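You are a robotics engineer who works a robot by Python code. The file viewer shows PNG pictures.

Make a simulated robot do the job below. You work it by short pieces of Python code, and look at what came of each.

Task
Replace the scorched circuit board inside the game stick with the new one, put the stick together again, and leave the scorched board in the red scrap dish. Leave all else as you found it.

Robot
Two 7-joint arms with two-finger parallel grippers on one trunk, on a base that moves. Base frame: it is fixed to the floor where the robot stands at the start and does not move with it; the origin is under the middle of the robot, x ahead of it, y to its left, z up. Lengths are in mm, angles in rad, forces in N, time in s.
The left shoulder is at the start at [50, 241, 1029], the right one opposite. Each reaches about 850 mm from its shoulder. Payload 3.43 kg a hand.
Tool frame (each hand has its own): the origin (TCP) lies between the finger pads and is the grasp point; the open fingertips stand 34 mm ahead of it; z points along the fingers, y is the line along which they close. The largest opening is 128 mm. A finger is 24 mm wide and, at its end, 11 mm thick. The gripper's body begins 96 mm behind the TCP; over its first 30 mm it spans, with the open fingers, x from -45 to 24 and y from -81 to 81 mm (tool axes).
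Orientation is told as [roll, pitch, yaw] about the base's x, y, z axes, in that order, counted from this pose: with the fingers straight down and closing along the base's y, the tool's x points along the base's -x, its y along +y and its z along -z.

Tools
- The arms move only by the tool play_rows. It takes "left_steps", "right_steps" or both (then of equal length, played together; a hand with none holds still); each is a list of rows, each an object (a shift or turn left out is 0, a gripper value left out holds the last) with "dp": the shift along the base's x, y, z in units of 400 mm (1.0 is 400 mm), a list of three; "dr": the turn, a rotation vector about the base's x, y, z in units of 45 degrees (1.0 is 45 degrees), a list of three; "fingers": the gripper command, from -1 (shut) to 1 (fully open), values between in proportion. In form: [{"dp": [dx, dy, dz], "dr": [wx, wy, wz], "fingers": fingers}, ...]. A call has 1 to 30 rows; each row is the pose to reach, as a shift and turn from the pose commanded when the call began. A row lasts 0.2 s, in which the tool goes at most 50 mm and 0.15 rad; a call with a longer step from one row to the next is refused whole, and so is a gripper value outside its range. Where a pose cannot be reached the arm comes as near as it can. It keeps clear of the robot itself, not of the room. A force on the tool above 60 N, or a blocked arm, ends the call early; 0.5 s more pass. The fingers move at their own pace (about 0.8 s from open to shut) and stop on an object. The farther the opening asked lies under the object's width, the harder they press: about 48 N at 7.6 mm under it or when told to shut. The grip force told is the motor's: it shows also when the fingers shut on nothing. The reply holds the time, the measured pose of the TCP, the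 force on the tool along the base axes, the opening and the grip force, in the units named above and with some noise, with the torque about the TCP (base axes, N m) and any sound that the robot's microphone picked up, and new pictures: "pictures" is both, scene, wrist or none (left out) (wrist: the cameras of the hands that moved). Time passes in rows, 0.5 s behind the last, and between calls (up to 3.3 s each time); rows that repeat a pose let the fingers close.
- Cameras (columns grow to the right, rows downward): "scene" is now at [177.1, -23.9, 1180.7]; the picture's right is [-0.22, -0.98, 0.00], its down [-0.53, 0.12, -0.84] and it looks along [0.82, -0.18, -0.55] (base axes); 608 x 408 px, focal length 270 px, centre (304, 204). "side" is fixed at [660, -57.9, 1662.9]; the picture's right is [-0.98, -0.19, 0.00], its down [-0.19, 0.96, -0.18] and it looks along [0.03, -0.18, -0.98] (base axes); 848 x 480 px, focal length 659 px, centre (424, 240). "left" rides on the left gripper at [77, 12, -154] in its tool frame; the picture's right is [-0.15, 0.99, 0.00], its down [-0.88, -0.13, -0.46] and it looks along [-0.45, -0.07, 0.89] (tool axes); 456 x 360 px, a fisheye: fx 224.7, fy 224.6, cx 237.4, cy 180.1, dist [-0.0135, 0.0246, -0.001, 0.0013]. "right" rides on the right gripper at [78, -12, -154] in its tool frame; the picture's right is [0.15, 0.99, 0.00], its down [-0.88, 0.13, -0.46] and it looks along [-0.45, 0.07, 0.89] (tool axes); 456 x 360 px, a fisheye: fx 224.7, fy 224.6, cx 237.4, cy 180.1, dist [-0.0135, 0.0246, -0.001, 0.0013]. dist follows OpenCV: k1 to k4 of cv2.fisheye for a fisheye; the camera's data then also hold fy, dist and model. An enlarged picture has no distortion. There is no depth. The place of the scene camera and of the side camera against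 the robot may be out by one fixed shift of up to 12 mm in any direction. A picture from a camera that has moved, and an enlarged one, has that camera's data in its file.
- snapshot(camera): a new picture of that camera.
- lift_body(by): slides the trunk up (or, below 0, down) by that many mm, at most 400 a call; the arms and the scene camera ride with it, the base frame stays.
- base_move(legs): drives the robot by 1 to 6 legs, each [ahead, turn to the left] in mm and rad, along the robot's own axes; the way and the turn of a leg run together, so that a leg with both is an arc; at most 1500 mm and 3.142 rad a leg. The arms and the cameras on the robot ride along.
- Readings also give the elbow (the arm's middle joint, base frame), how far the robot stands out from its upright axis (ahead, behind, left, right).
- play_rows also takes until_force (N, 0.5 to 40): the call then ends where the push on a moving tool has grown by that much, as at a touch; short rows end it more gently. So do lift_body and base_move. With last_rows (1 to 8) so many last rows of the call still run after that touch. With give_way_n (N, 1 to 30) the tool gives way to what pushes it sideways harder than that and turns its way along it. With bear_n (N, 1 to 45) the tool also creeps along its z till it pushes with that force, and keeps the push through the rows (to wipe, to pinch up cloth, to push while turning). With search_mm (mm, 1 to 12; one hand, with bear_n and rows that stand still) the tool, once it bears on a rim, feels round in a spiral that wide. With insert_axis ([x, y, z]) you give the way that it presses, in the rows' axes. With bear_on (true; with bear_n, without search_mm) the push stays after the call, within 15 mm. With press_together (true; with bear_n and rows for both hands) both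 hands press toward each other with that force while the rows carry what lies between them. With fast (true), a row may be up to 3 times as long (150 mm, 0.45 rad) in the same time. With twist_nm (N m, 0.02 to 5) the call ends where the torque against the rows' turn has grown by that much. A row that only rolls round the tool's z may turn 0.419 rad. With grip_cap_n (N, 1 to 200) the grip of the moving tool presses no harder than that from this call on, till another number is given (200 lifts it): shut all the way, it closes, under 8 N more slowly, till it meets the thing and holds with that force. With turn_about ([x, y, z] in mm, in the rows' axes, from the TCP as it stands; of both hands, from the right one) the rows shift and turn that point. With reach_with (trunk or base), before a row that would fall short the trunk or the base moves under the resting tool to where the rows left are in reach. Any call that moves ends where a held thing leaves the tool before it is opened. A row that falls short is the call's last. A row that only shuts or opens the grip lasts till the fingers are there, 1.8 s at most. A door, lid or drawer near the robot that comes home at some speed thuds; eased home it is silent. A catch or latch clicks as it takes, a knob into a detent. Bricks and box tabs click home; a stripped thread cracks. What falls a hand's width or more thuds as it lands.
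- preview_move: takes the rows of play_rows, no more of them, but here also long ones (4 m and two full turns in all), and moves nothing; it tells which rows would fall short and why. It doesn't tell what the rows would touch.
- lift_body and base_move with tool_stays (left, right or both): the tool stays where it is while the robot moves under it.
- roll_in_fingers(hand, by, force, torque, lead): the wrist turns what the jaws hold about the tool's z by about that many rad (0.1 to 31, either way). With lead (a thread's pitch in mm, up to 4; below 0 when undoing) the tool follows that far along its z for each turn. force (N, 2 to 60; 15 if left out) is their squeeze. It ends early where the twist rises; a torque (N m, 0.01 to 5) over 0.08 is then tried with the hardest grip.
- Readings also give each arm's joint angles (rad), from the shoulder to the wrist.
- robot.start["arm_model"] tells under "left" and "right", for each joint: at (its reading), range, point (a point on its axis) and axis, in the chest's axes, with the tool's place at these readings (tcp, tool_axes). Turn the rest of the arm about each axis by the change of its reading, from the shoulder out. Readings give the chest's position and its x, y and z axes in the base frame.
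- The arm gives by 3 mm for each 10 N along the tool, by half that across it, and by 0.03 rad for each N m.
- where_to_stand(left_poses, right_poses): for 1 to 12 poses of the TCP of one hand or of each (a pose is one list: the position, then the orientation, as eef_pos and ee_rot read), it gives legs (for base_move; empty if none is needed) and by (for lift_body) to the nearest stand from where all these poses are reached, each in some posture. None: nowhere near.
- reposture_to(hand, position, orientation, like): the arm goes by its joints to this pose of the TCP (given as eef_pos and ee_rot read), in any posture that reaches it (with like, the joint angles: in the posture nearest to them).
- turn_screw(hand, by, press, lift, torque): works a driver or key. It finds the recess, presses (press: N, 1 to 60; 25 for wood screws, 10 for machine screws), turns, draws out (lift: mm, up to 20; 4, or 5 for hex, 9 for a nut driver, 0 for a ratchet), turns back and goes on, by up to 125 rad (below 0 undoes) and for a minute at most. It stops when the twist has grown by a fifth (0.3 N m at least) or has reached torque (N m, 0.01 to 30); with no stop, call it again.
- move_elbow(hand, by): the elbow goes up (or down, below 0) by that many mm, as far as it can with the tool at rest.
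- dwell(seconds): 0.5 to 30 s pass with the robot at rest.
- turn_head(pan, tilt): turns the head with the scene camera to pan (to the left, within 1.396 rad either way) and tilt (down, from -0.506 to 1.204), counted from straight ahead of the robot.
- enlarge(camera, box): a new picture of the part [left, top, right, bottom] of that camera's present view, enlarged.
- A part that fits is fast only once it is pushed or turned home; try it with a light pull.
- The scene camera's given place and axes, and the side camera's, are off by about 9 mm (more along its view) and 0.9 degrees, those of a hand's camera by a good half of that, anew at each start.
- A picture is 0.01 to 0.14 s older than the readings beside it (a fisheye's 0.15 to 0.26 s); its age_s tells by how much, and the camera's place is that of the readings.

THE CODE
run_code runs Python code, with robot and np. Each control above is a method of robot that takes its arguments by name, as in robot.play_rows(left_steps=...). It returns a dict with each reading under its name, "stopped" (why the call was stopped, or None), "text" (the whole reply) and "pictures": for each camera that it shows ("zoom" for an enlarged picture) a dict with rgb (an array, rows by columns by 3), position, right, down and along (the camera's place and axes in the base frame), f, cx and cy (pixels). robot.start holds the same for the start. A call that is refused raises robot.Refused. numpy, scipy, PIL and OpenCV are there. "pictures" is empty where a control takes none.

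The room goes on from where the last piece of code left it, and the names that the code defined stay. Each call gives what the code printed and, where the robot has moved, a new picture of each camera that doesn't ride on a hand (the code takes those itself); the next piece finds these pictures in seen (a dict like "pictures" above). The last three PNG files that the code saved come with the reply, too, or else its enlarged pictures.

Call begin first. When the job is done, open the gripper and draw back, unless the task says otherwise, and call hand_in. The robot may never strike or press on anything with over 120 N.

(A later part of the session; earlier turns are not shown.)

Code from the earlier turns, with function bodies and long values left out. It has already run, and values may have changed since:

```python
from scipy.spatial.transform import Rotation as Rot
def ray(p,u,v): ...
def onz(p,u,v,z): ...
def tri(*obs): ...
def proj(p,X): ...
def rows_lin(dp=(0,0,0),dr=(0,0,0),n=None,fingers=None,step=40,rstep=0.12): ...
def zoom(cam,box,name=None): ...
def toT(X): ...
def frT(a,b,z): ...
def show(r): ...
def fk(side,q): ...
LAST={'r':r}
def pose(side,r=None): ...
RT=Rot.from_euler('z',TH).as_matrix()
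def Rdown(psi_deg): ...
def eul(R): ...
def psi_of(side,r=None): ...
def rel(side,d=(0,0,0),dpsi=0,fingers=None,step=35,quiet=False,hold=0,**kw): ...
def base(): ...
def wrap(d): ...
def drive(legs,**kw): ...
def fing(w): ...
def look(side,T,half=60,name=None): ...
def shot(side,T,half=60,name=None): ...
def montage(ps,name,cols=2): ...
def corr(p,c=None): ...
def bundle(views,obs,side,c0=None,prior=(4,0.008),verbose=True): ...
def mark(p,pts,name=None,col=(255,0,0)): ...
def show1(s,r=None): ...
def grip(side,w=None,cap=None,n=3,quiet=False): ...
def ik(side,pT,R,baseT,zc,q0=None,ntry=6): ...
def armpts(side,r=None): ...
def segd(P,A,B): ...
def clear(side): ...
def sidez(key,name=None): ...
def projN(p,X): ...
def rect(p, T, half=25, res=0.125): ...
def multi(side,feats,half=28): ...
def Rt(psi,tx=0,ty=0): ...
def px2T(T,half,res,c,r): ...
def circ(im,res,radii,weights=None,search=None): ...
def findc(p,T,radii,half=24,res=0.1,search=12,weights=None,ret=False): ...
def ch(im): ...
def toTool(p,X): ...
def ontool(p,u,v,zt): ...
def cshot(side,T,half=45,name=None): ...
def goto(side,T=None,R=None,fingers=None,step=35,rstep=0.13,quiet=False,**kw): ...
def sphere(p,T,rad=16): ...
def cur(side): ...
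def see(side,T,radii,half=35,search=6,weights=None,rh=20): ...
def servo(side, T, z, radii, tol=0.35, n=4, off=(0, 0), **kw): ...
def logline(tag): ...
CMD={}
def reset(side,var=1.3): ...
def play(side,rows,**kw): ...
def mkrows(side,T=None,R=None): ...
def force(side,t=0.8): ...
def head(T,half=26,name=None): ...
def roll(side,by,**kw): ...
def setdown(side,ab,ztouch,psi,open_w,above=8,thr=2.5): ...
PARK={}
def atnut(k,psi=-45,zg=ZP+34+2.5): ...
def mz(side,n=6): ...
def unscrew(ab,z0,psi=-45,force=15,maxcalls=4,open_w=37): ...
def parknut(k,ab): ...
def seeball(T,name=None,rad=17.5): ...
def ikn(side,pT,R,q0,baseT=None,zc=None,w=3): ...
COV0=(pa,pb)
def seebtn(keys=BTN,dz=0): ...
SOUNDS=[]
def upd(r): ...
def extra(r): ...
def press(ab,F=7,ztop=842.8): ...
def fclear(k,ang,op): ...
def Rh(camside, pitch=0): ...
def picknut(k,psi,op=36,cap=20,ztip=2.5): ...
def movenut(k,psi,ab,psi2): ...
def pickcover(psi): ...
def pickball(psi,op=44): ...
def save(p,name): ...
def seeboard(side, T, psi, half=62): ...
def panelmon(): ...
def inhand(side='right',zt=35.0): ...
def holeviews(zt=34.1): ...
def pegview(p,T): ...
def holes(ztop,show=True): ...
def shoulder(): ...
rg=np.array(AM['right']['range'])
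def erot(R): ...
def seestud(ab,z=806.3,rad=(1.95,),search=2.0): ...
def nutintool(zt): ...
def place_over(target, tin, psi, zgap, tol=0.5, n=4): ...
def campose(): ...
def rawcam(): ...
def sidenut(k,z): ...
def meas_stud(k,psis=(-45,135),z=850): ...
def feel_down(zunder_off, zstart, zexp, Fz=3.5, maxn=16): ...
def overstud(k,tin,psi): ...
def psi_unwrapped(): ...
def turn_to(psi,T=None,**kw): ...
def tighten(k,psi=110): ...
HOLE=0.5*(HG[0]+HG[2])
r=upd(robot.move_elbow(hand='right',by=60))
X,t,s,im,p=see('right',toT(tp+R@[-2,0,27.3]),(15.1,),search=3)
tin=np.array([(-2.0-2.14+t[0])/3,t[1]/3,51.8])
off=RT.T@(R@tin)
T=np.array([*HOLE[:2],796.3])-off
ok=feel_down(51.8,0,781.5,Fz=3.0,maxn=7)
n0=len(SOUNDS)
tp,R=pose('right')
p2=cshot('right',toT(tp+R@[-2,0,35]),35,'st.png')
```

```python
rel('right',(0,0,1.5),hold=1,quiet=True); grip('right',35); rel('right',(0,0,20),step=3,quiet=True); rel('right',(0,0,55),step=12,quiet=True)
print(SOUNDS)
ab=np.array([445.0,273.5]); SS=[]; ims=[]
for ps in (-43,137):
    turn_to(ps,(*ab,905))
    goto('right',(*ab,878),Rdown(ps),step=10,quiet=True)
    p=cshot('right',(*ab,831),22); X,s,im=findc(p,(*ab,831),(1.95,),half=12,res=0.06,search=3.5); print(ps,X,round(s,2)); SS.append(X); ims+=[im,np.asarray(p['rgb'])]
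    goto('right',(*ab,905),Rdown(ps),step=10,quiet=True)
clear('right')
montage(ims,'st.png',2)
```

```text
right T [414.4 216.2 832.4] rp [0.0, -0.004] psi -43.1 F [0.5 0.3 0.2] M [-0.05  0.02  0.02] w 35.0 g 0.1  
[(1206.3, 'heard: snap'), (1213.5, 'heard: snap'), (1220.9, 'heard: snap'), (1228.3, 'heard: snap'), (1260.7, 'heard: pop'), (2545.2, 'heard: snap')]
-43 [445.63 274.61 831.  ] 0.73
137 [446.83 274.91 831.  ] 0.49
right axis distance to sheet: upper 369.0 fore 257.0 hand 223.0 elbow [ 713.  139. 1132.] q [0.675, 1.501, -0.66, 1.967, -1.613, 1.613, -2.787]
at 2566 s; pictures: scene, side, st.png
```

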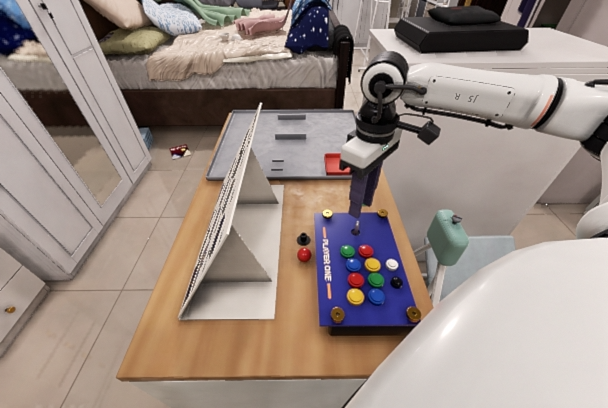

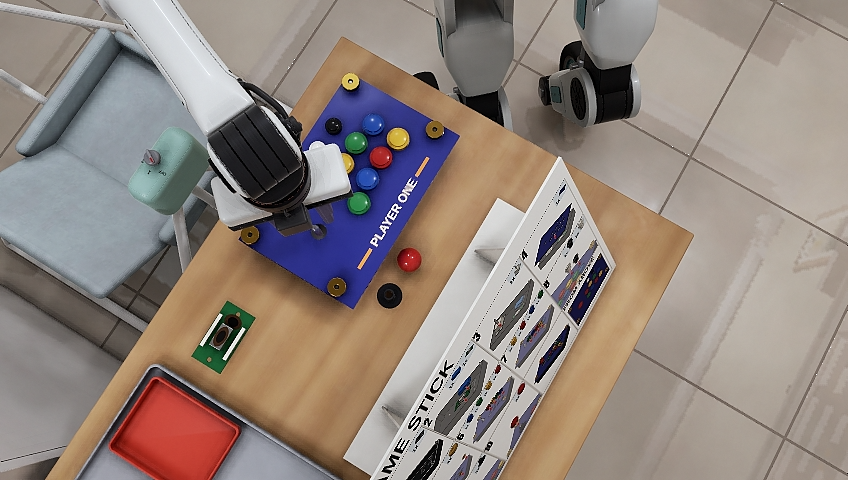

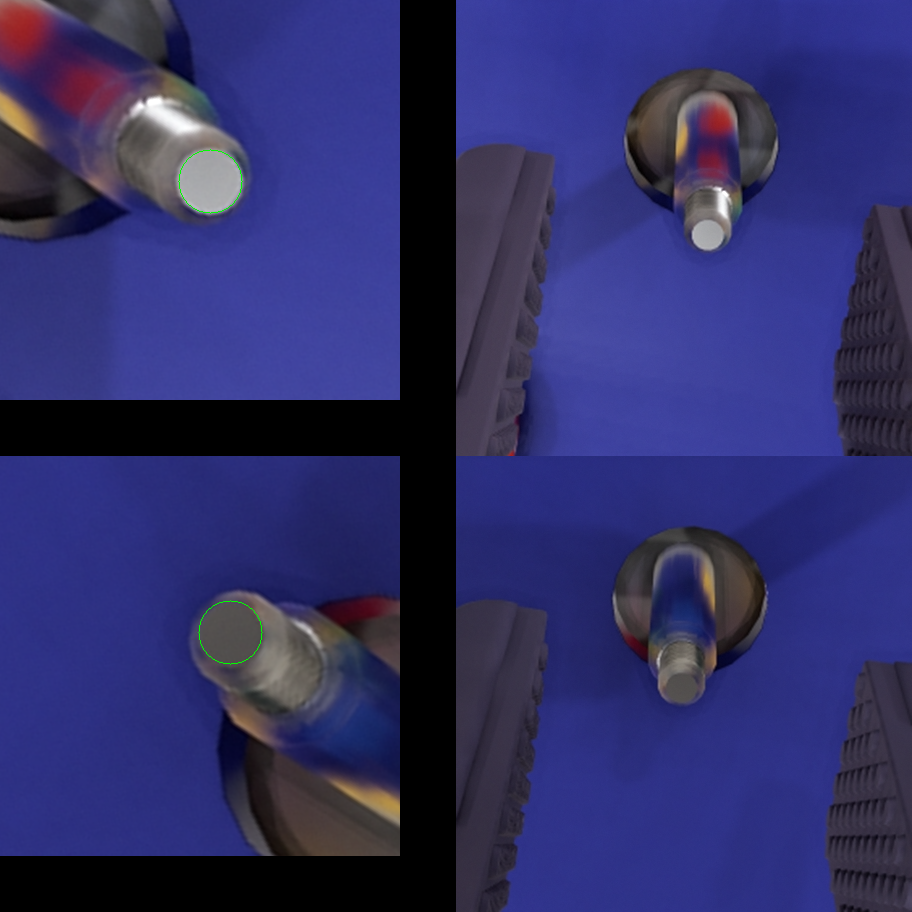

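```python
SHF=np.mean(SS,0)
turn_to(-172,(385,290,910)); clear('right')
goto('right',(323,296.4,895),Rdown(-172),fingers=fing(30),step=15,quiet=True)
goto('right',(323,296.4,835),Rdown(-172),step=12,quiet=True)
X,t,s,im,p=see('right',PARK['cover'],(17.8,),rh=25,search=5); print(X,t,s)
X2,s2,im2=findc(p,(*PARK['cover'][:2],762),(7.9,5.5),half=20,search=5); print(X2,s2)
montage([im,im2,np.asarray(p['rgb'])],'st.png',3); clear('right'); print(COV0)
```

```text
right axis distance to sheet: upper 363.0 fore 210.0 hand 163.0 elbow [ 652.  174. 1073.] q [0.812, 1.203, -0.644, 1.834, -1.77, 1.829, 2.658]
[325.  296.6 742. ] [ 2.585  0.231 92.596] 0.6851924657821655
[325.1 296.6 762. ] 1.0426830053329468
right axis distance to sheet: upper 343.0 fore 117.0 hand 101.0 elbow [ 598.  181. 1028.] q [0.803, 0.983, -0.759, 1.677, -1.953, 1.735, 2.669]
({'position': array([ 869.76 , -130.112, 1032.346]), 'right': array([-0.984,  0.181, -0.006]), 'down': array([0.159, 0.877, 0.453]), 'along': array([ 0.087,  0.445, -0.891]), 'f': 1701.1, 'cx': 215.2, 'cy': 462.1, 'age_s': 0.213, 'rgb': array([[[ 50,  55, 149],
        [ 50,  54, 149],
        [ 48,  52, 148],
        ...,
        [ 55,  59, 155],
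        [ 54,  59, 155],
        [ 53,  57, 153]],

       [[ 49,  54, 148],
        [ 50,  54, 149],
        [ 50,  53, 149],
        ...,
        [ 54,  58, 154],
        [ 53,  57, 154],
        [ 54,  57, 154]],

       [[ 50,  53, 147],
        [ 50,  53, 148],
        [ 50,  54, 149],
        ...,
        [ 53,  56, 154],
        [ 54,  58, 155],
        [ 54,  56, 154]],

       ...,

       [[ 65,  57,  77],
        [ 55,  48,  66],
        [ 37,  30,  47],
        ...,
        [ 75,  67,  93],
        [ 75,  68,  93],
        [ 75,  69,  93]],

       [[ 62,  54,  74],
        [ 49,  42,  60],
        [ 31,  25,  41],
        ...,
        [ 74,  67,  92],
        [ 75,  68,  93],
        [ 76,  70,  94]],

       [[ 61,  53,  72],
        [ 47,  39,  56],
        [ 28,  21,  37],
        ...,
        [ 75,  69,  94],
        [ 75,  69,  94],
        [ 75,  68,  93]]], shape=(456, 456, 3), dtype=uint8), 'tcp': array([884.2, -55.4, 881.1]), 'R': array([[-0.331, -0.943, -0.001],
       [-0.943,  0.331, -0.003],
       [ 0.003,  0.   , -1.   ]]), 'side': 'right'}, {'position': array([ 895.322,   23.202, 1035.552]), 'right': array([ 0.983, -0.183, -0.009]), 'down': array([-0.158, -0.874,  0.459]), 'along': array([-0.092, -0.45 , -0.888]), 'f': 1701.1, 'cx': 223.4, 'cy': 485.9, 'age_s': 0.223, 'rgb': array([[[ 56,  60, 151],
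        [ 56,  59, 150],
        [ 57,  60, 151],
        ...,
        [ 45,  49, 138],
        [ 48,  50, 140],
        [ 47,  49, 138]],

       [[ 56,  59, 151],
        [ 56,  59, 151],
        [ 57,  60, 152],
        ...,
        [ 45,  48, 138],
        [ 48,  50, 140],
        [ 47,  49, 139]],

       [[ 56,  60, 152],
        [ 56,  60, 151],
        [ 56,  59, 150],
        ...,
        [ 46,  48, 138],
        [ 47,  49, 139],
        [ 48,  50, 141]],

       ...,

       [[ 73,  63,  86],
        [ 73,  63,  87],
        [ 73,  64,  87],
        ...,
        [ 75,  66,  91],
        [ 76,  67,  92],
        [ 75,  67,  91]],

       [[ 73,  63,  87],
        [ 73,  63,  87],
        [ 73,  64,  87],
        ...,
        [ 76,  67,  92],
        [ 77,  68,  93],
        [ 76,  67,  91]],

       [[ 73,  64,  88],
        [ 72,  62,  87],
        [ 73,  64,  88],
        ...,
        [ 76,  67,  92],
        [ 76,  66,  91],
        [ 75,  66,  91]]], shape=(456, 456, 3), dtype=uint8), 'tcp': array([881.4, -53.6, 884.7]), 'R': array([[ 0.33 ,  0.944, -0.004],
       [ 0.944, -0.33 ,  0.   ],
       [-0.001, -0.004, -1.   ]]), 'side': 'right'})
at 2579 s; pictures: scene, side, st.png
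```

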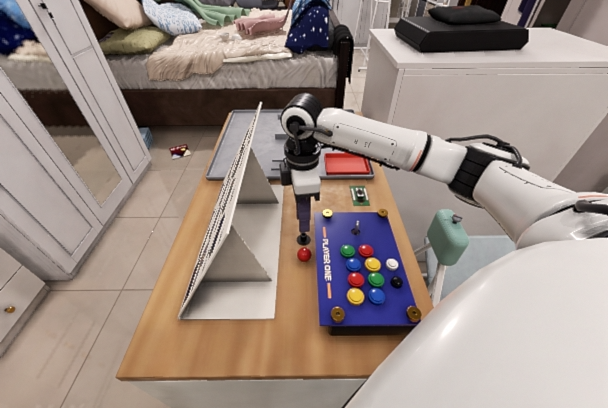

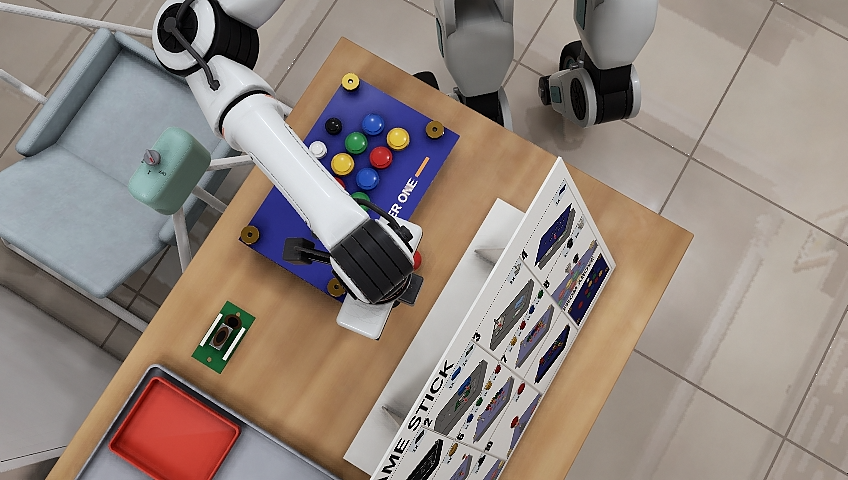

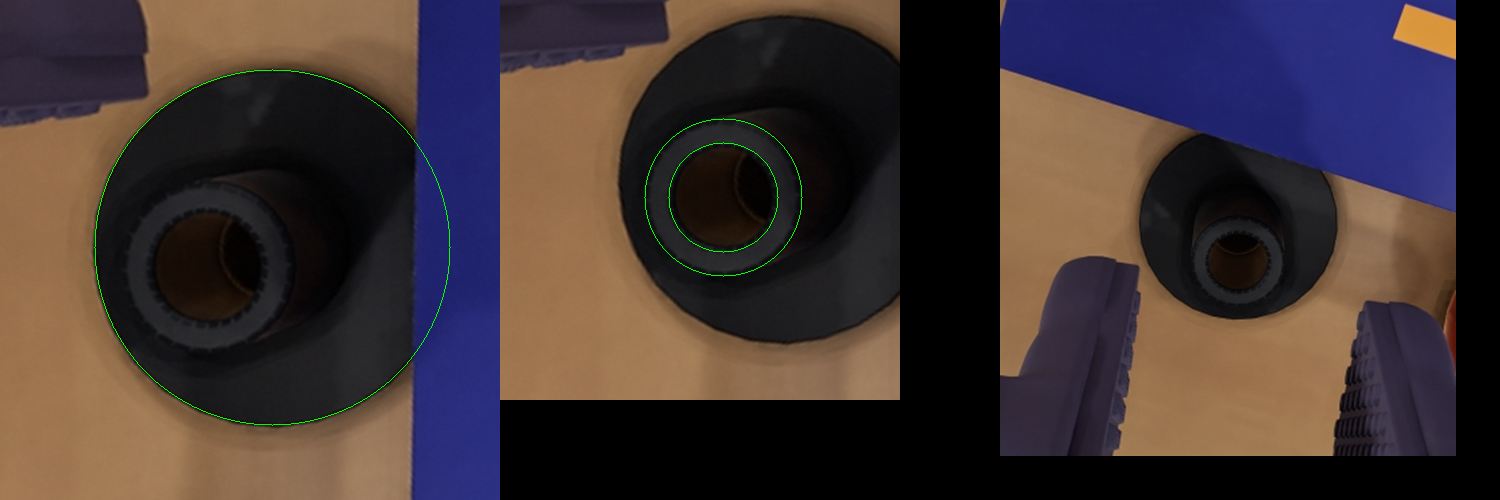

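```python
r=goto('right',(324.3,296.5,800),Rdown(-172),step=7,until_force=4,quiet=True); assert not r['stopped']
X,s,im=findc(cshot('right',(324.3,296.5,762),30),(324.3,296.5,762),(7.9,5.5),half=20,search=4); print(X,s)
T=0.5*(X[:2]+[324.3,296.5])
r=goto('right',(*T,779.8),Rdown(-172),step=3,until_force=4,quiet=True); assert not r['stopped']
grip('right',None,7,quiet=True); grip('right',None,15); zg=CMD['right']['p'][2]; print(zg)
def covtool():
    tp,R=pose('right'); T=toT(tp+R@[0,0,zg-762]); p=cshot('right',T,30); X,s,im=findc(p,T,(7.9,5.5),half=20,search=4); return toTool(p,frT(*X)),s,im
ts=[covtool()]
rel('right',(-1,0,10),step=3,quiet=True)
r=goto('right',(323,296.5,860),Rdown(-172),step=8,until_force=4,quiet=True); assert not r['stopped']
goto('right',(323,296.5,900),Rdown(-172),step=12,quiet=True); ts.append(covtool())
goto('right',(400,285,900),Rdown(-160),step=15,quiet=True)
turn_to(-43,(*SHF[:2],900)); ts.append(covtool()); print([(t[0].round(1),round(t[1],2)) for t in ts]); clear('right')
montage([t[2] for t in ts],'st.png',3)
```

```text
[324.05 297.25 762.  ] 0.8376985788345337
right T [324.2 297.6 779.1] rp [0.002, -0.002] psi 188.3 F [-0.1  0.1 -0.1] M [-0.02  0.02 -0.02] w 15.2 g 12.9  
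779.7327184557367
[(array([ 0.4,  0.5, 17.7]), 0.82), (array([-1.7, -0.4, 17.4]), 0.83), (array([-1.2,  0.8, 17.6]), 1.08)]
right axis distance to sheet: upper 368.0 fore 256.0 hand 224.0 elbow [ 715.  140. 1130.] q [0.688, 1.508, -0.688, 1.962, -1.613, 1.59, 0.346]
at 2599 s; pictures: scene, side, st.png
```

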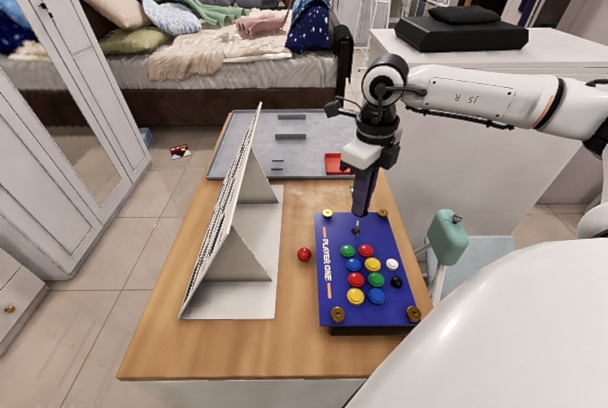

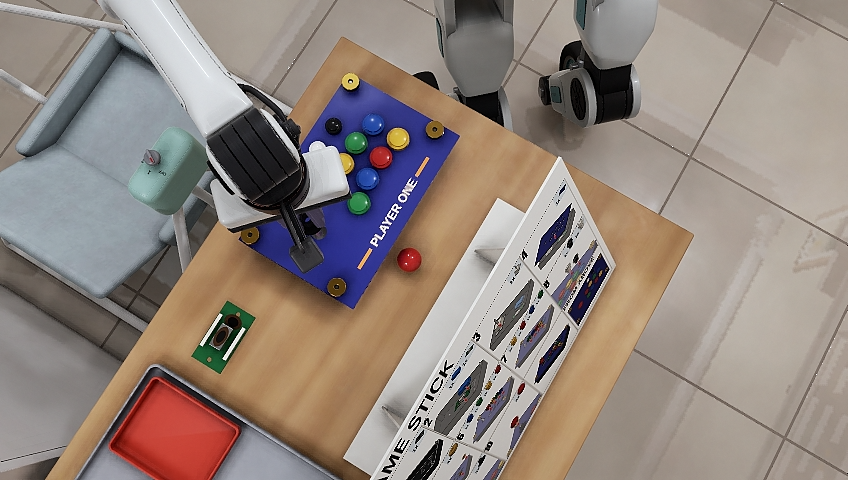

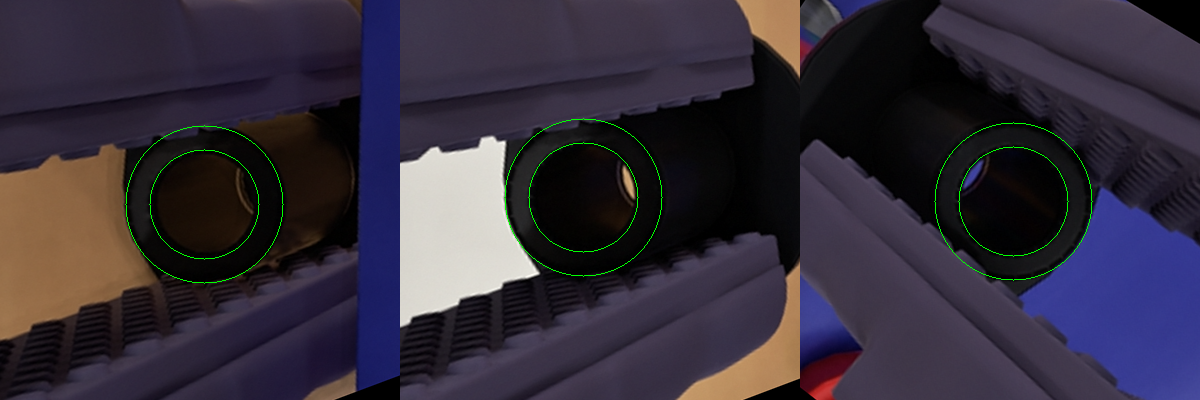

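```python
tin=np.array([-0.8,0.2,39.7]); R=Rdown(-43); off=RT.T@(R@tin); T=SHF-off; print(T)
goto('right',(*T[:2],T[2]+8),R,step=7,quiet=True); goto('right',(*T[:2],T[2]+2),R,step=3,quiet=True)
for i in range(30):
    f,m=force('right',0.6); zu=CMD['right']['p'][2]-39.7; print('  cmd',CMD['right']['p'].round(1),'under',round(zu,1),'F',f)
    if f[2]>2.8: break
    lat=np.clip(f[:2]*0.25,-0.7,0.7) if np.linalg.norm(f[:2])>1.3 else np.zeros(2)
    dz=3.0 if (zu>825 or 801<zu<818) else 1.2
    rel('right',(*lat,-dz),step=1.5,hold=1,quiet=True)
tp,R=pose('right'); p2=cshot('right',toT(tp+R@[0,0,30]),35,'st.png')
```

```text
[445.509 275.159 870.7  ]
  cmd [445.5 275.  872.7] under 833.0 F [ 0.3 -0.2  0.1]
  cmd [445.6 275.  869.7] under 830.0 F [ 0.2 -0.5  0.1]
  cmd [445.6 275.  866.6] under 826.9 F [ 0.4 -0.5  0.6]
  cmd [445.5 275.1 863.6] under 823.9 F [ 0.4 -0.4 -0.9]
  cmd [445.4 275.  862.5] under 822.8 F [-0.1  0.2 -1.1]
  cmd [445.3 275.1 861.3] under 821.6 F [ 0.6 -0.1  0.2]
  cmd [445.3 275.1 860.2] under 820.5 F [-0.1  0.5  0.2]
  cmd [445.5 275.2 859.1] under 819.4 F [0.2 0.8 0.2]
  cmd [445.6 275.1 857.9] under 818.2 F [ 0.4 -0.4 -0.1]
  cmd [445.6 275.2 856.9] under 817.2 F [ 0.3 -0.6 -0.6]
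  cmd [445.6 275.3 853.9] under 814.2 F [ 0.4 -0.4  0.4]
  cmd [445.6 275.3 850.7] under 811.0 F [ 0.2 -0.2  0.4]
  cmd [445.6 275.2 847.6] under 807.9 F [-0.7  0.6  0.5]
  cmd [445.5 275.3 844.5] under 804.8 F [-0.8 -0.2 -1. ]
  cmd [445.6 275.4 841.6] under 801.9 F [-0.6 -0.7  0.4]
  cmd [445.6 275.3 838.6] under 798.9 F [-0.5  0.2 -0.2]
  cmd [445.6 275.2 837.4] under 797.7 F [-0.7 -0.1  0.4]
  cmd [445.8 275.1 836.2] under 796.5 F [-0.4 -0.7  0.1]
  cmd [445.7 275.1 835. ] under 795.3 F [ 0.3  0.7 -0.7]
  cmd [445.7 275.1 833.9] under 794.2 F [0.6 0.5 2.2]
  cmd [445.7 275.1 832.7] under 793.0 F [ 0.8 -0.6  5.1]
at 2627 s; pictures: scene, side, st.png
```

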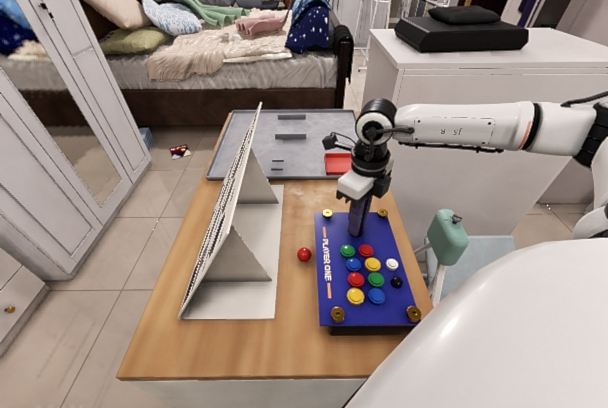

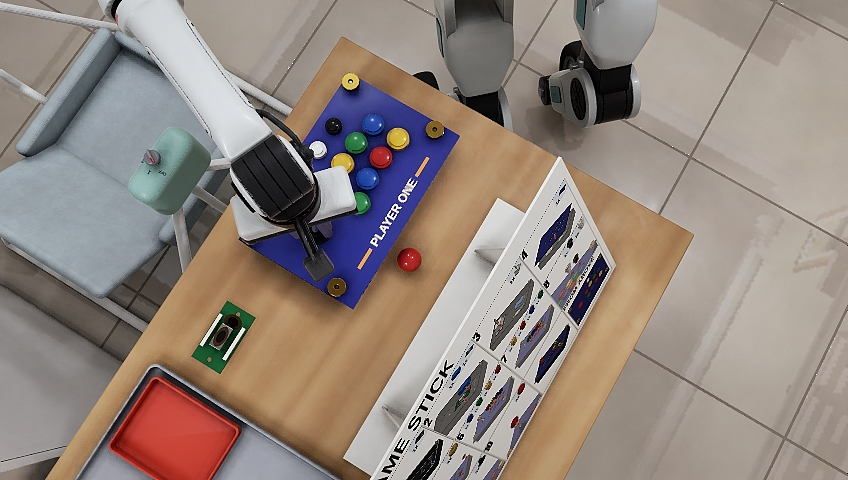

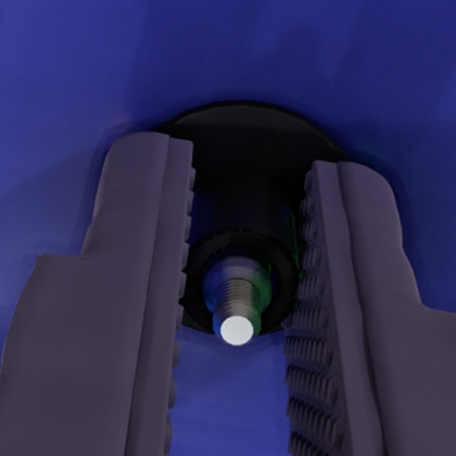

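```python
rel('right',(0,0,1.6),hold=1,quiet=True); grip('right',30,quiet=True); rel('right',(0,0,40),step=5,quiet=True); rel('right',(0,0,30),step=12,quiet=True)
turn_to(-172,(385,245,905)); clear('right')
goto('right',(324,240.3,895),Rdown(-172),fingers=fing(45),step=15,quiet=True)
goto('right',(324,240.3,850),Rdown(-172),step=12,quiet=True)
p,_=seeball(PARK['ball']); 
goto('right',(324,240.3,812),Rdown(-172),step=8,quiet=True,until_force=4)
p2,_=seeball(PARK['ball']); clear('right')
montage([np.asarray(p['rgb']),np.asarray(p2['rgb'])],'st.png',2)
```

```text
right axis distance to sheet: upper 365.0 fore 206.0 hand 161.0 elbow [ 668.  168. 1085.] q [0.813, 1.279, -0.712, 2.019, -1.705, 1.768, 2.81]
ball by size [323.3 240.1 748.2] by height [325.6 240.8 756. ] tool [ 0.8 -0.6 92.6] radius 16.96
ball by size [320.4 240.  748.8] by height [323.  240.8 756. ] tool [-1.4 -1.5 56.4] radius 16.91
right axis distance to sheet: upper 350.0 fore 109.0 hand 102.0 elbow [ 617.  175. 1029.] q [0.745, 1.044, -0.845, 1.885, -1.946, 1.663, 2.848]
at 2641 s; pictures: scene, side, st.png
```

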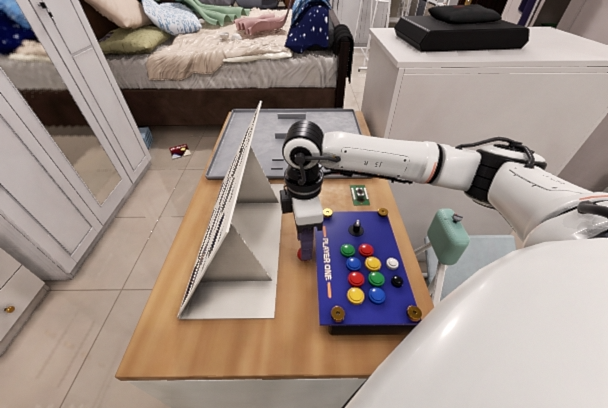

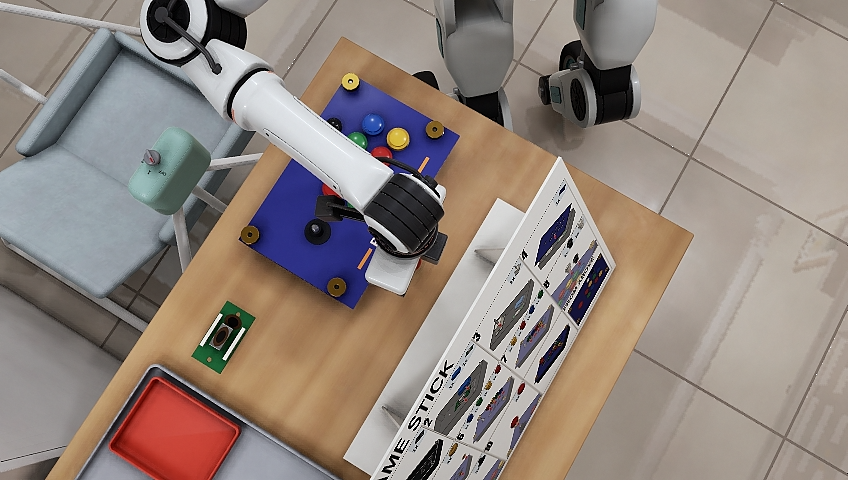

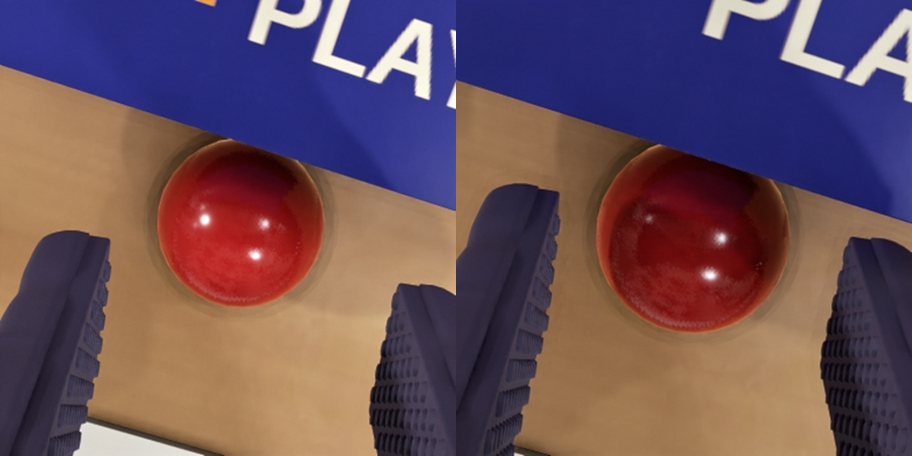

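```python
r=goto('right',(324,240.7,780.3),Rdown(-172),step=4,until_force=4,quiet=True); assert not r['stopped']
grip('right',None,7,quiet=True); grip('right',None,25); zg=CMD['right']['p'][2]; print(zg,CMD['right']['p'])
def balltool():
    tp,R=pose('right'); T=toT(tp+R@[0,0,zg-756]); p,(o,d,s)=seeball(T); X=o+d*(T[2]-o[2])/d[2]; return toTool(p,X),np.asarray(p['rgb'])
bs=[balltool()]
rel('right',(-1,0,10),step=3,quiet=True)
r=goto('right',(323,240.7,860),Rdown(-172),step=8,until_force=4,quiet=True); assert not r['stopped']
goto('right',(323,240.7,900),Rdown(-172),step=12,quiet=True); bs.append(balltool())
goto('right',(400,265,902),Rdown(-160),step=15,quiet=True)
turn_to(-43,(*SHF[:2],902)); bs.append(balltool())
turn_to(110); bs.append(balltool()); clear('right')
montage([b[1] for b in bs],'st.png',2)
```

```text
right T [324.4 240.6 779.2] rp [-0.002, -0.005] psi 188.0 F [-0.5  0.3  0. ] M [-0.03  0.01 -0.02] w 32.8 g 21.4  
780.2412389574722 [324.007 240.692 780.241]
ball by size [311.9 238.1 729.2] by height [323.3 241.4 755. ] tool [-0.9 -0.9 24.2] radius 15.26
ball by size [320.4 240.9 868.8] by height [323.3 241.8 875.7] tool [ 0.  -1.9 24. ] radius 16.83
ball by size [446.5 274.3 874.4] by height [445.5 274.9 877.2] tool [ 0.6 -1.1 24.1] radius 17.23
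ball by size [446.2 277.4 874.7] by height [446.8 276.4 877.3] tool [-0.3 -1.7 24. ] radius 17.25
right axis distance to sheet: upper 368.0 fore 259.0 hand 225.0 elbow [ 715.  140. 1134.] q [0.672, 1.511, -0.672, 1.962, -1.616, 1.587, -2.321]
at 2664 s; pictures: scene, side, st.png
```

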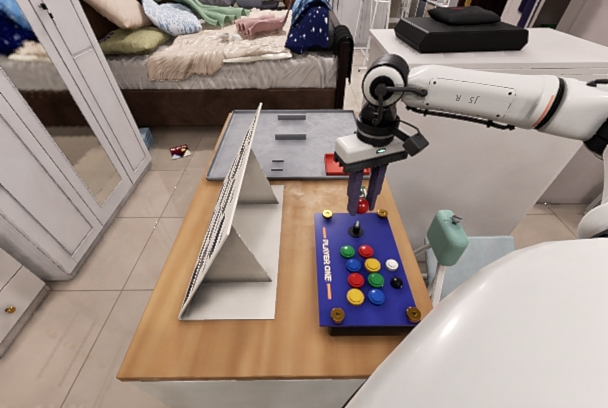

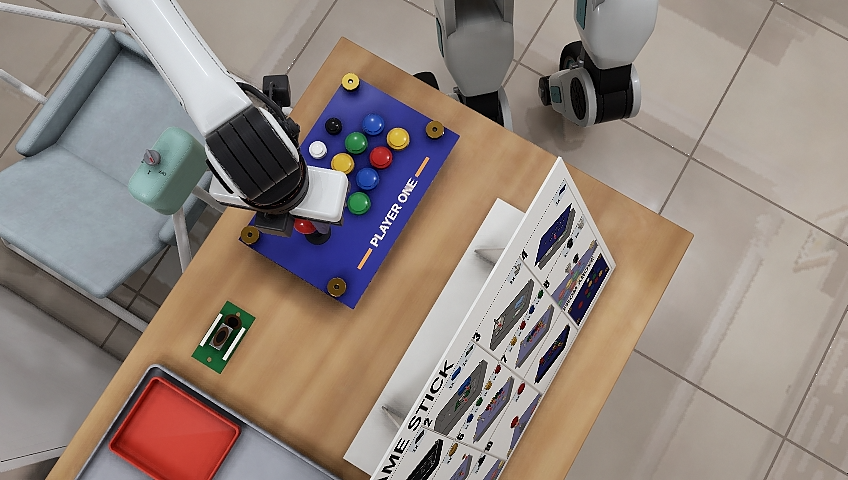

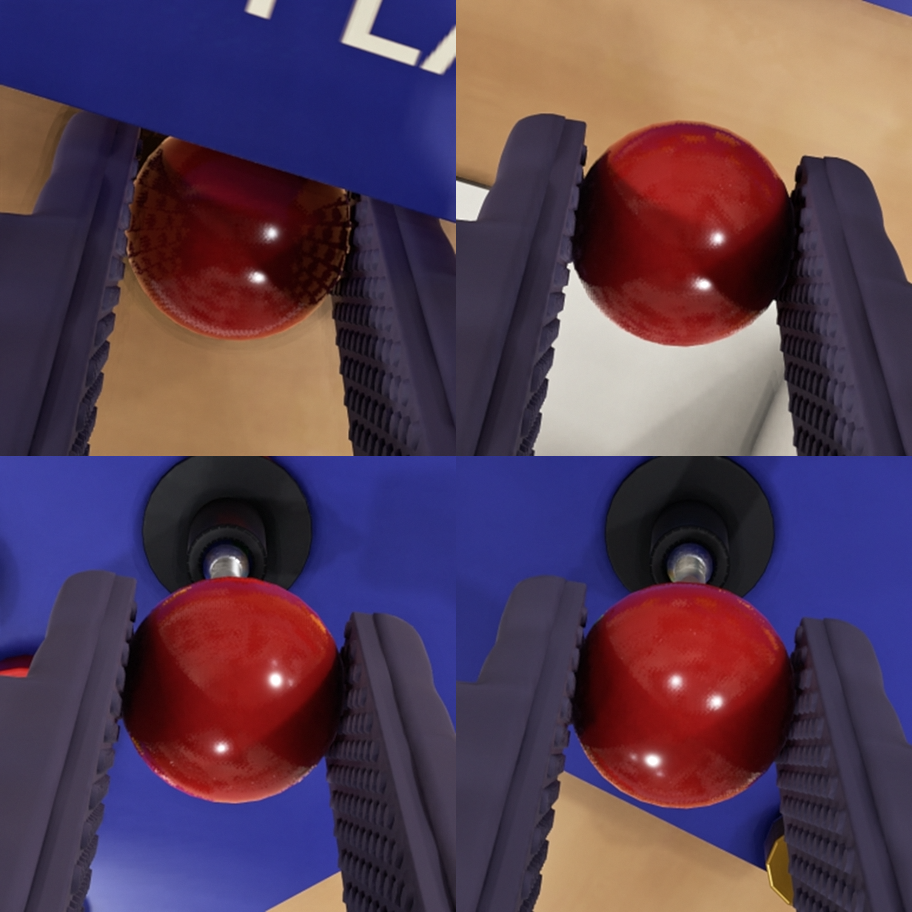

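```python
R=Rdown(110); T=np.array([445.7,274.6,871.2])
goto('right',(*T[:2],T[2]+8),R,step=7,quiet=True); goto('right',(*T[:2],T[2]+1.5),R,step=2.5,quiet=True)
ok=feel_down(40.2,0,825.3,Fz=3.5); print(ok)
b=balltool(); 
ps=zoom('scene',[320,170,400,250],'z.png')
montage([b[1],np.asarray(ps['rgb'])],'st.png',2)
```

```text
cmd [445.7 274.7 872.7] under 832.5 F [-0.2 -0.2 -0.4]
  cmd [445.7 274.8 871.8] under 831.6 F [ 0.1 -0.2 -0.7]
  cmd [445.7 274.9 870.8] under 830.6 F [-0.4  0.8 -0.7]
  cmd [445.8 274.9 869.8] under 829.6 F [-0.1  0.4 -0.2]
  cmd [445.9 274.8 868.9] under 829.1 F [ 2.2 -0.4  1.3]
  cmd [446.4 274.7 868. ] under 828.4 F [ 0.3 -1.9  2.1]
  cmd [446.4 274.3 866.9] under 826.7 F [-0.9 -0.7  0. ]
  cmd [446.1 274.2 865.9] under 826.3 F [-1.   0.5  2.1]
  cmd [445.9 274.3 864.9] under 825.6 F [ 0.1 -1.9  2.8]
  cmd [445.9 273.9 863.9] under 825.1 F [-1.1 -0.6  4.7]
True
ball by size [444.6 275.6 839.6] by height [444.9 275.1 841. ] tool [-0.9  0.3 24.2] radius 17.37
at 2679 s; pictures: scene, side, z.png, st.png
```

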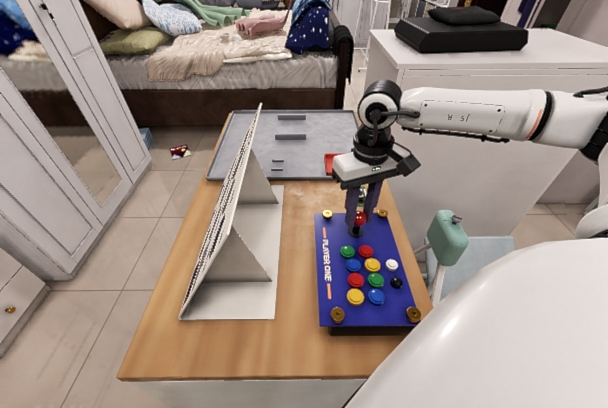

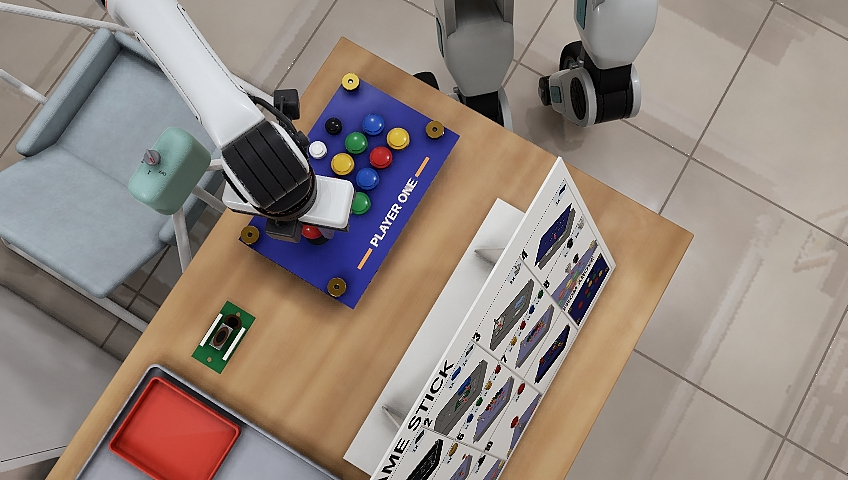

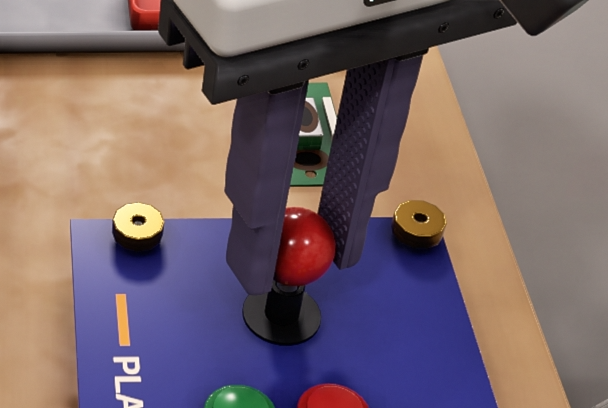

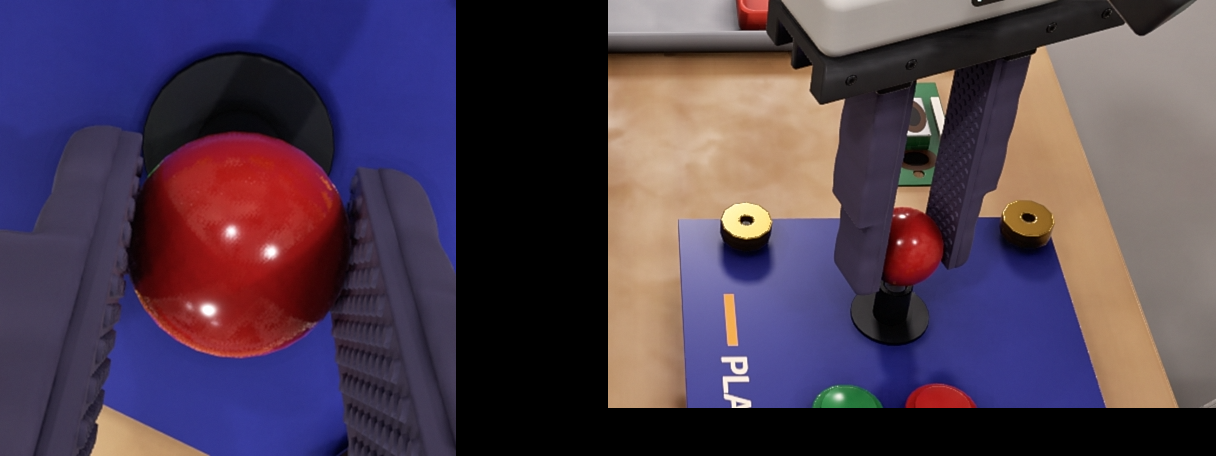

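```python
ab=CMD['right']['p'][:2].copy()+[0,0.3]; z0=CMD['right']['p'][2]+1.5; tot=0
r=roll('right',7.0,force=15,lead=1.0); tot+=r['fingers rolled']; clear('right')
p,_=seeball((*SHF[:2],841))
for by in (14.0,14.0,10.0):
    if r['stopped']: break
    turn_to(110,(*ab,z0-tot/6.283))
    r=roll('right',by,force=15,lead=1.0); tot+=r['fingers rolled']; clear('right')
    p,_=seeball((*SHF[:2],842.3-tot/6.283))
print('turns',tot/6.283,r['stopped'])
ps=zoom('scene',[320,170,400,250])
montage([np.asarray(p['rgb']),np.asarray(ps['rgb'])],'st.png',2)
```

```text
right T [445.2 274.2 865.1] rp [-0.006, 0.001] psi -110.8 F [-0.2 -0.2 -0.1] M [-0.03  0.02 -0.02] w 51.0 g 0.0  fingers rolled: 6.999 | strokes: 3
right axis distance to sheet: upper 368.0 fore 242.0 hand 225.0 elbow [ 715.  140. 1124.] q [0.496, 1.491, -0.6, 1.957, -1.676, 1.496, 1.536]
ball by size [445.1 273.7 839.8] by height [445.2 274.2 841. ] tool [-0.   0.1 24.1] radius 17.38
right T [445.4 274.1 862.3] rp [-0.003, -0.004] psi -152.3 F [ 0.6 -0.1  0.4] M [-0.01 -0.01 -0.01] w 51.5 g 0.1  fingers rolled: 13.998 | strokes: 5
right axis distance to sheet: upper 368.0 fore 242.0 hand 226.0 elbow [ 715.  139. 1119.] q [0.377, 1.478, -0.482, 1.955, -1.686, 1.501, 2.253]
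ball by size [445.2 274.  836.2] by height [446.2 274.7 839. ] tool [ 0.9 -0.1 23.3] radius 17.23
right T [445.8 273.1 859.8] rp [-0.004, -0.001] psi 39.7 F [ 0.4 -0.4  0.4] M [ 0.02  0.03 -0.03] w 50.6 g 0.0 STOP:it turns too hard, or the strokes slip, at about 1.13 N m fingers rolled: 10.559 | strokes: 7
right axis distance to sheet: upper 368.0 fore 239.0 hand 224.0 elbow [ 713.  140. 1116.] q [0.398, 1.464, -0.501, 1.953, -1.698, 1.518, -1.091]
ball by size [447.3 275.8 835.3] by height [446.7 275.1 837.3] tool [-1.9  1.1 22.5] radius 17.3
turns 5.022441508833359 it turns too hard, or the strokes slip, at about 1.13 N m
at 2812 s; pictures: scene, side, st.png
```

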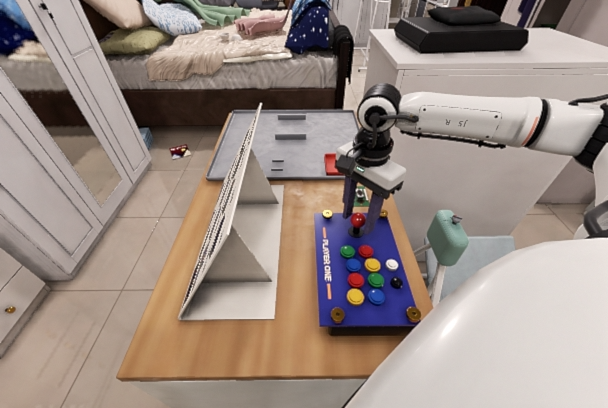

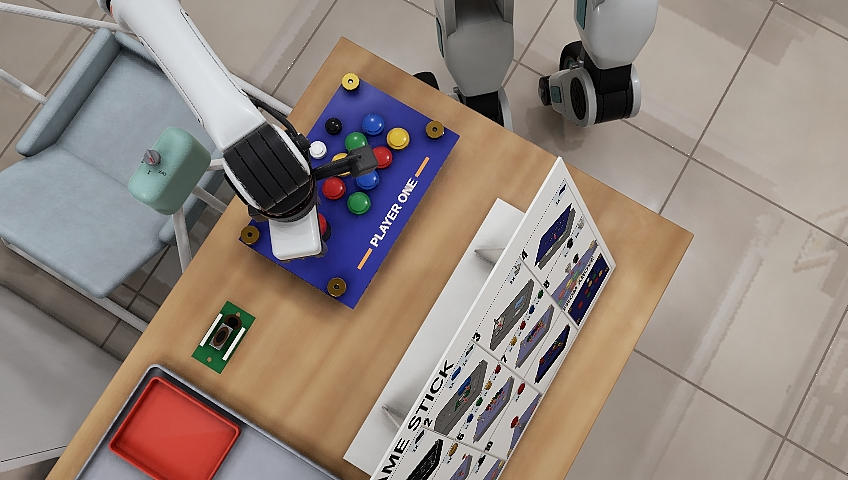

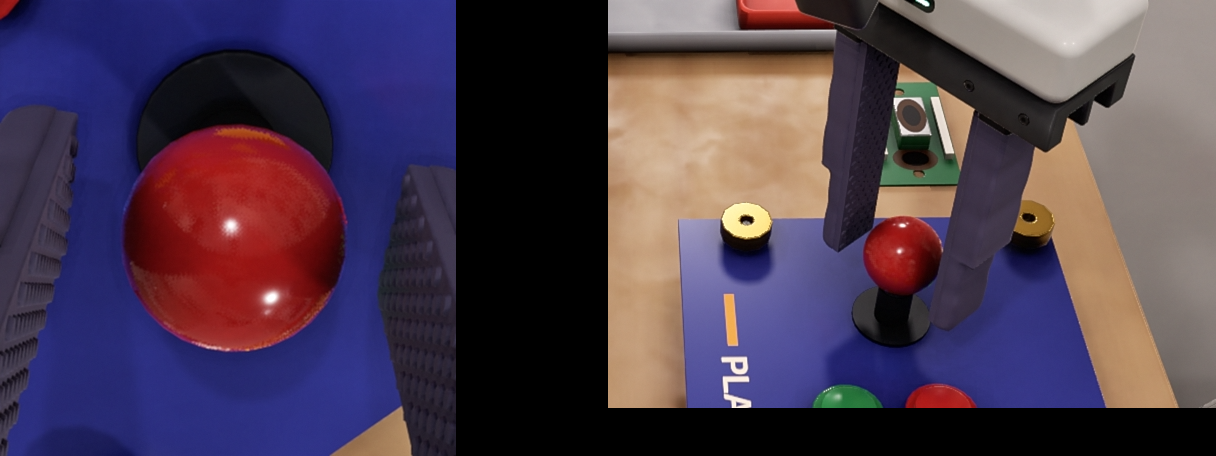

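```python
print(SOUNDS[-2:])
rel('right',(0,0,45),step=6,quiet=True); rel('right',(0,0,15),step=10,quiet=True)
goto('right',(495,440,920),Rdown(0),step=20,fingers=fing(46)); clear('right')
goto('right',(495,461,850),Rdown(0),step=12,quiet=True); clear('right')
out=seeboard('right',PARK['old'],0)
print([type(o) for o in out] if isinstance(out,tuple) else out)
p=cshot('right',(470,590,750),110)
im=rect(p,(470,590,755),110,0.4)
pb=cshot('right',PARK['old'],60)
montage([im,np.asarray(pb['rgb'])],'st.png',2)
```

```text
[(1260.7, 'heard: pop'), (2545.2, 'heard: snap')]
right T [494.4 440.  920.2] rp [-0.002, 0.0] psi -0.4 F [0.2 0.3 0.3] M [-0.01  0.04  0.  ] w 45.7 g 0.1  
right axis distance to sheet: upper 358.0 fore 308.0 hand 273.0 elbow [ 630.  186. 1078.] q [0.927, 1.133, -0.513, 1.15, -2.011, 1.866, -1.016]
right axis distance to sheet: upper 352.0 fore 282.0 hand 273.0 elbow [ 614.  187. 1058.] q [0.874, 1.061, -0.56, 0.99, -2.047, 1.693, -1.096]
board middle [493.3 462.7 741.6] psi -0.5 pitch 72.2 in tool [  0.9   1.8 108.1]
[<class 'numpy.ndarray'>, <class 'numpy.float64'>, <class 'dict'>, <class 'list'>]
at 2820 s; pictures: scene, side, st.png
```

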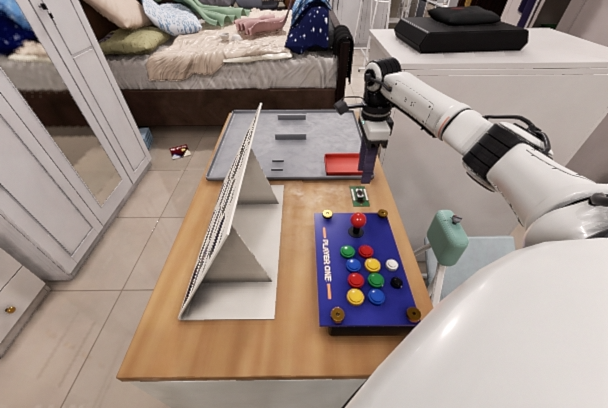

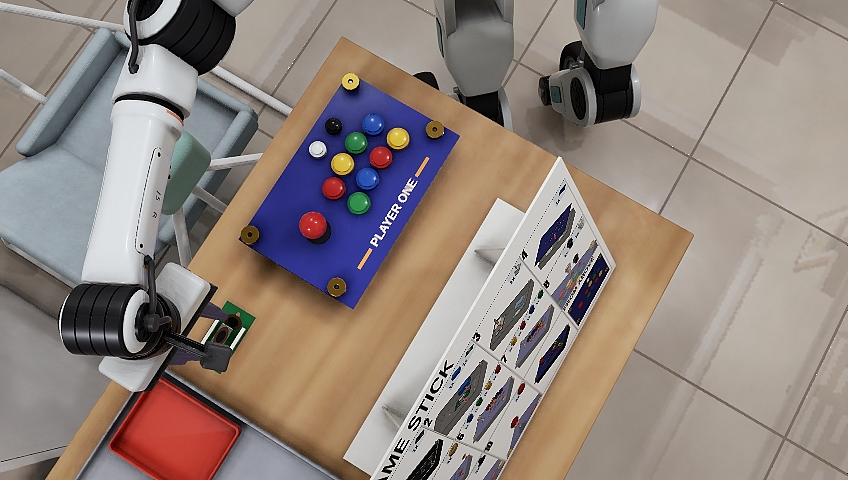

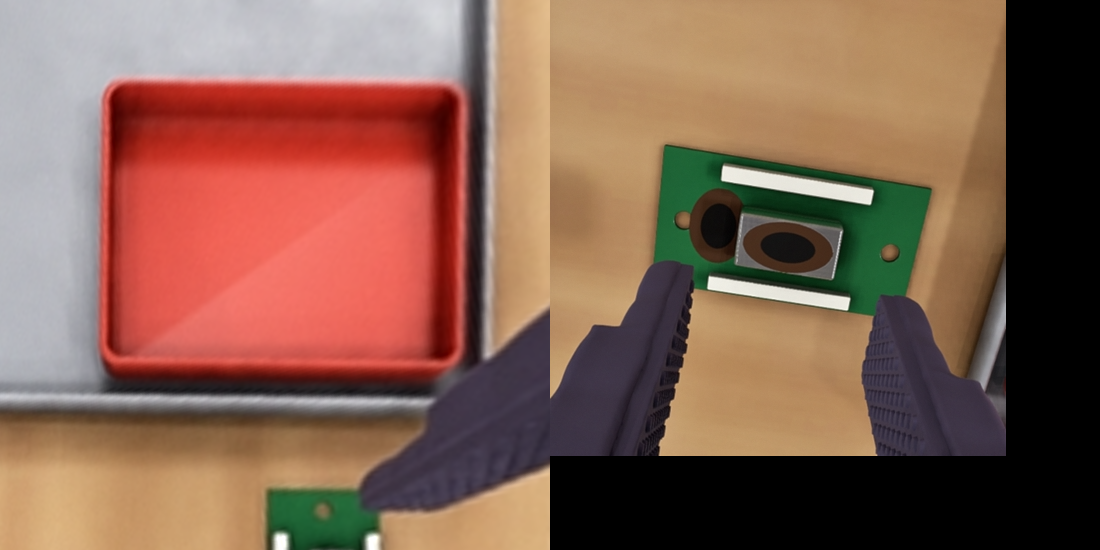

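```python
c0=np.array([493.6,462.4])
for nm,(u,v) in {'can':(238,245),'conn+':(247,183),'conn-':(229,291)}.items():
    print(nm,[ (z,toT(onz(pb,u,v,z))[:2].round(1)) for z in (745,750,755,760)])
ps=robot.snapshot(camera='scene')['pictures']['scene']
# dish rim height: side camera against hand camera
pz=zoom('side',[90,360,260,480])
for z in (750,760,770):
    pass
montage([rect(pz,(470,600,763),100,0.4),rect(p,(470,600,763),100,0.4)],'st.png',2)
Rp=Rt(-0.5,0,-22); print((RT.T@Rp).round(2))
Rd=Rot.from_euler('z',np.radians(90)).as_matrix()@Rp; print((RT.T@Rd).round(2))
q=np.clip(LAST['r']['right_joint angles'],rg[:,0]+.01,rg[:,1]-.01)
for T,R in (((481,462,779),Rp),((470,580,830),Rd),((470,585,783),Rd)):
    print(ikn('right',T,R,q))
```

```text
can [(745, array([495.3, 463.3])), (750, array([493.7, 463.1])), (755, array([492.2, 462.8])), (760, array([490.7, 462.5]))]
conn+ [(745, array([474.1, 463. ])), (750, array([473. , 462.7])), (755, array([471.9, 462.4])), (760, array([470.8, 462.1]))]
conn- [(745, array([512.2, 462.9])), (750, array([510.3, 462.6])), (755, array([508.5, 462.3])), (760, array([506.6, 462. ]))]
[[-0.93  0.01  0.37]
 [ 0.01  1.   -0.  ]
 [-0.37  0.   -0.93]]
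[[-0.01 -1.    0.  ]
 [-0.93  0.01  0.37]
 [-0.37  0.   -0.93]]
(np.float64(0.0), array([ 0.926,  0.735, -0.57 ,  0.728, -2.6  ,  1.724, -1.082]), array([ 523.,  192., 1019.]))
(np.float64(0.0), array([ 1.014,  0.853, -0.538,  0.64 , -2.377,  1.242, -2.792]), array([ 550.,  202., 1051.]))
(np.float64(0.0), array([ 1.057,  0.758, -0.546,  0.391, -2.392,  1.083, -2.885]), array([ 520.,  204., 1049.]))
at 2820 s; pictures: st.png
```

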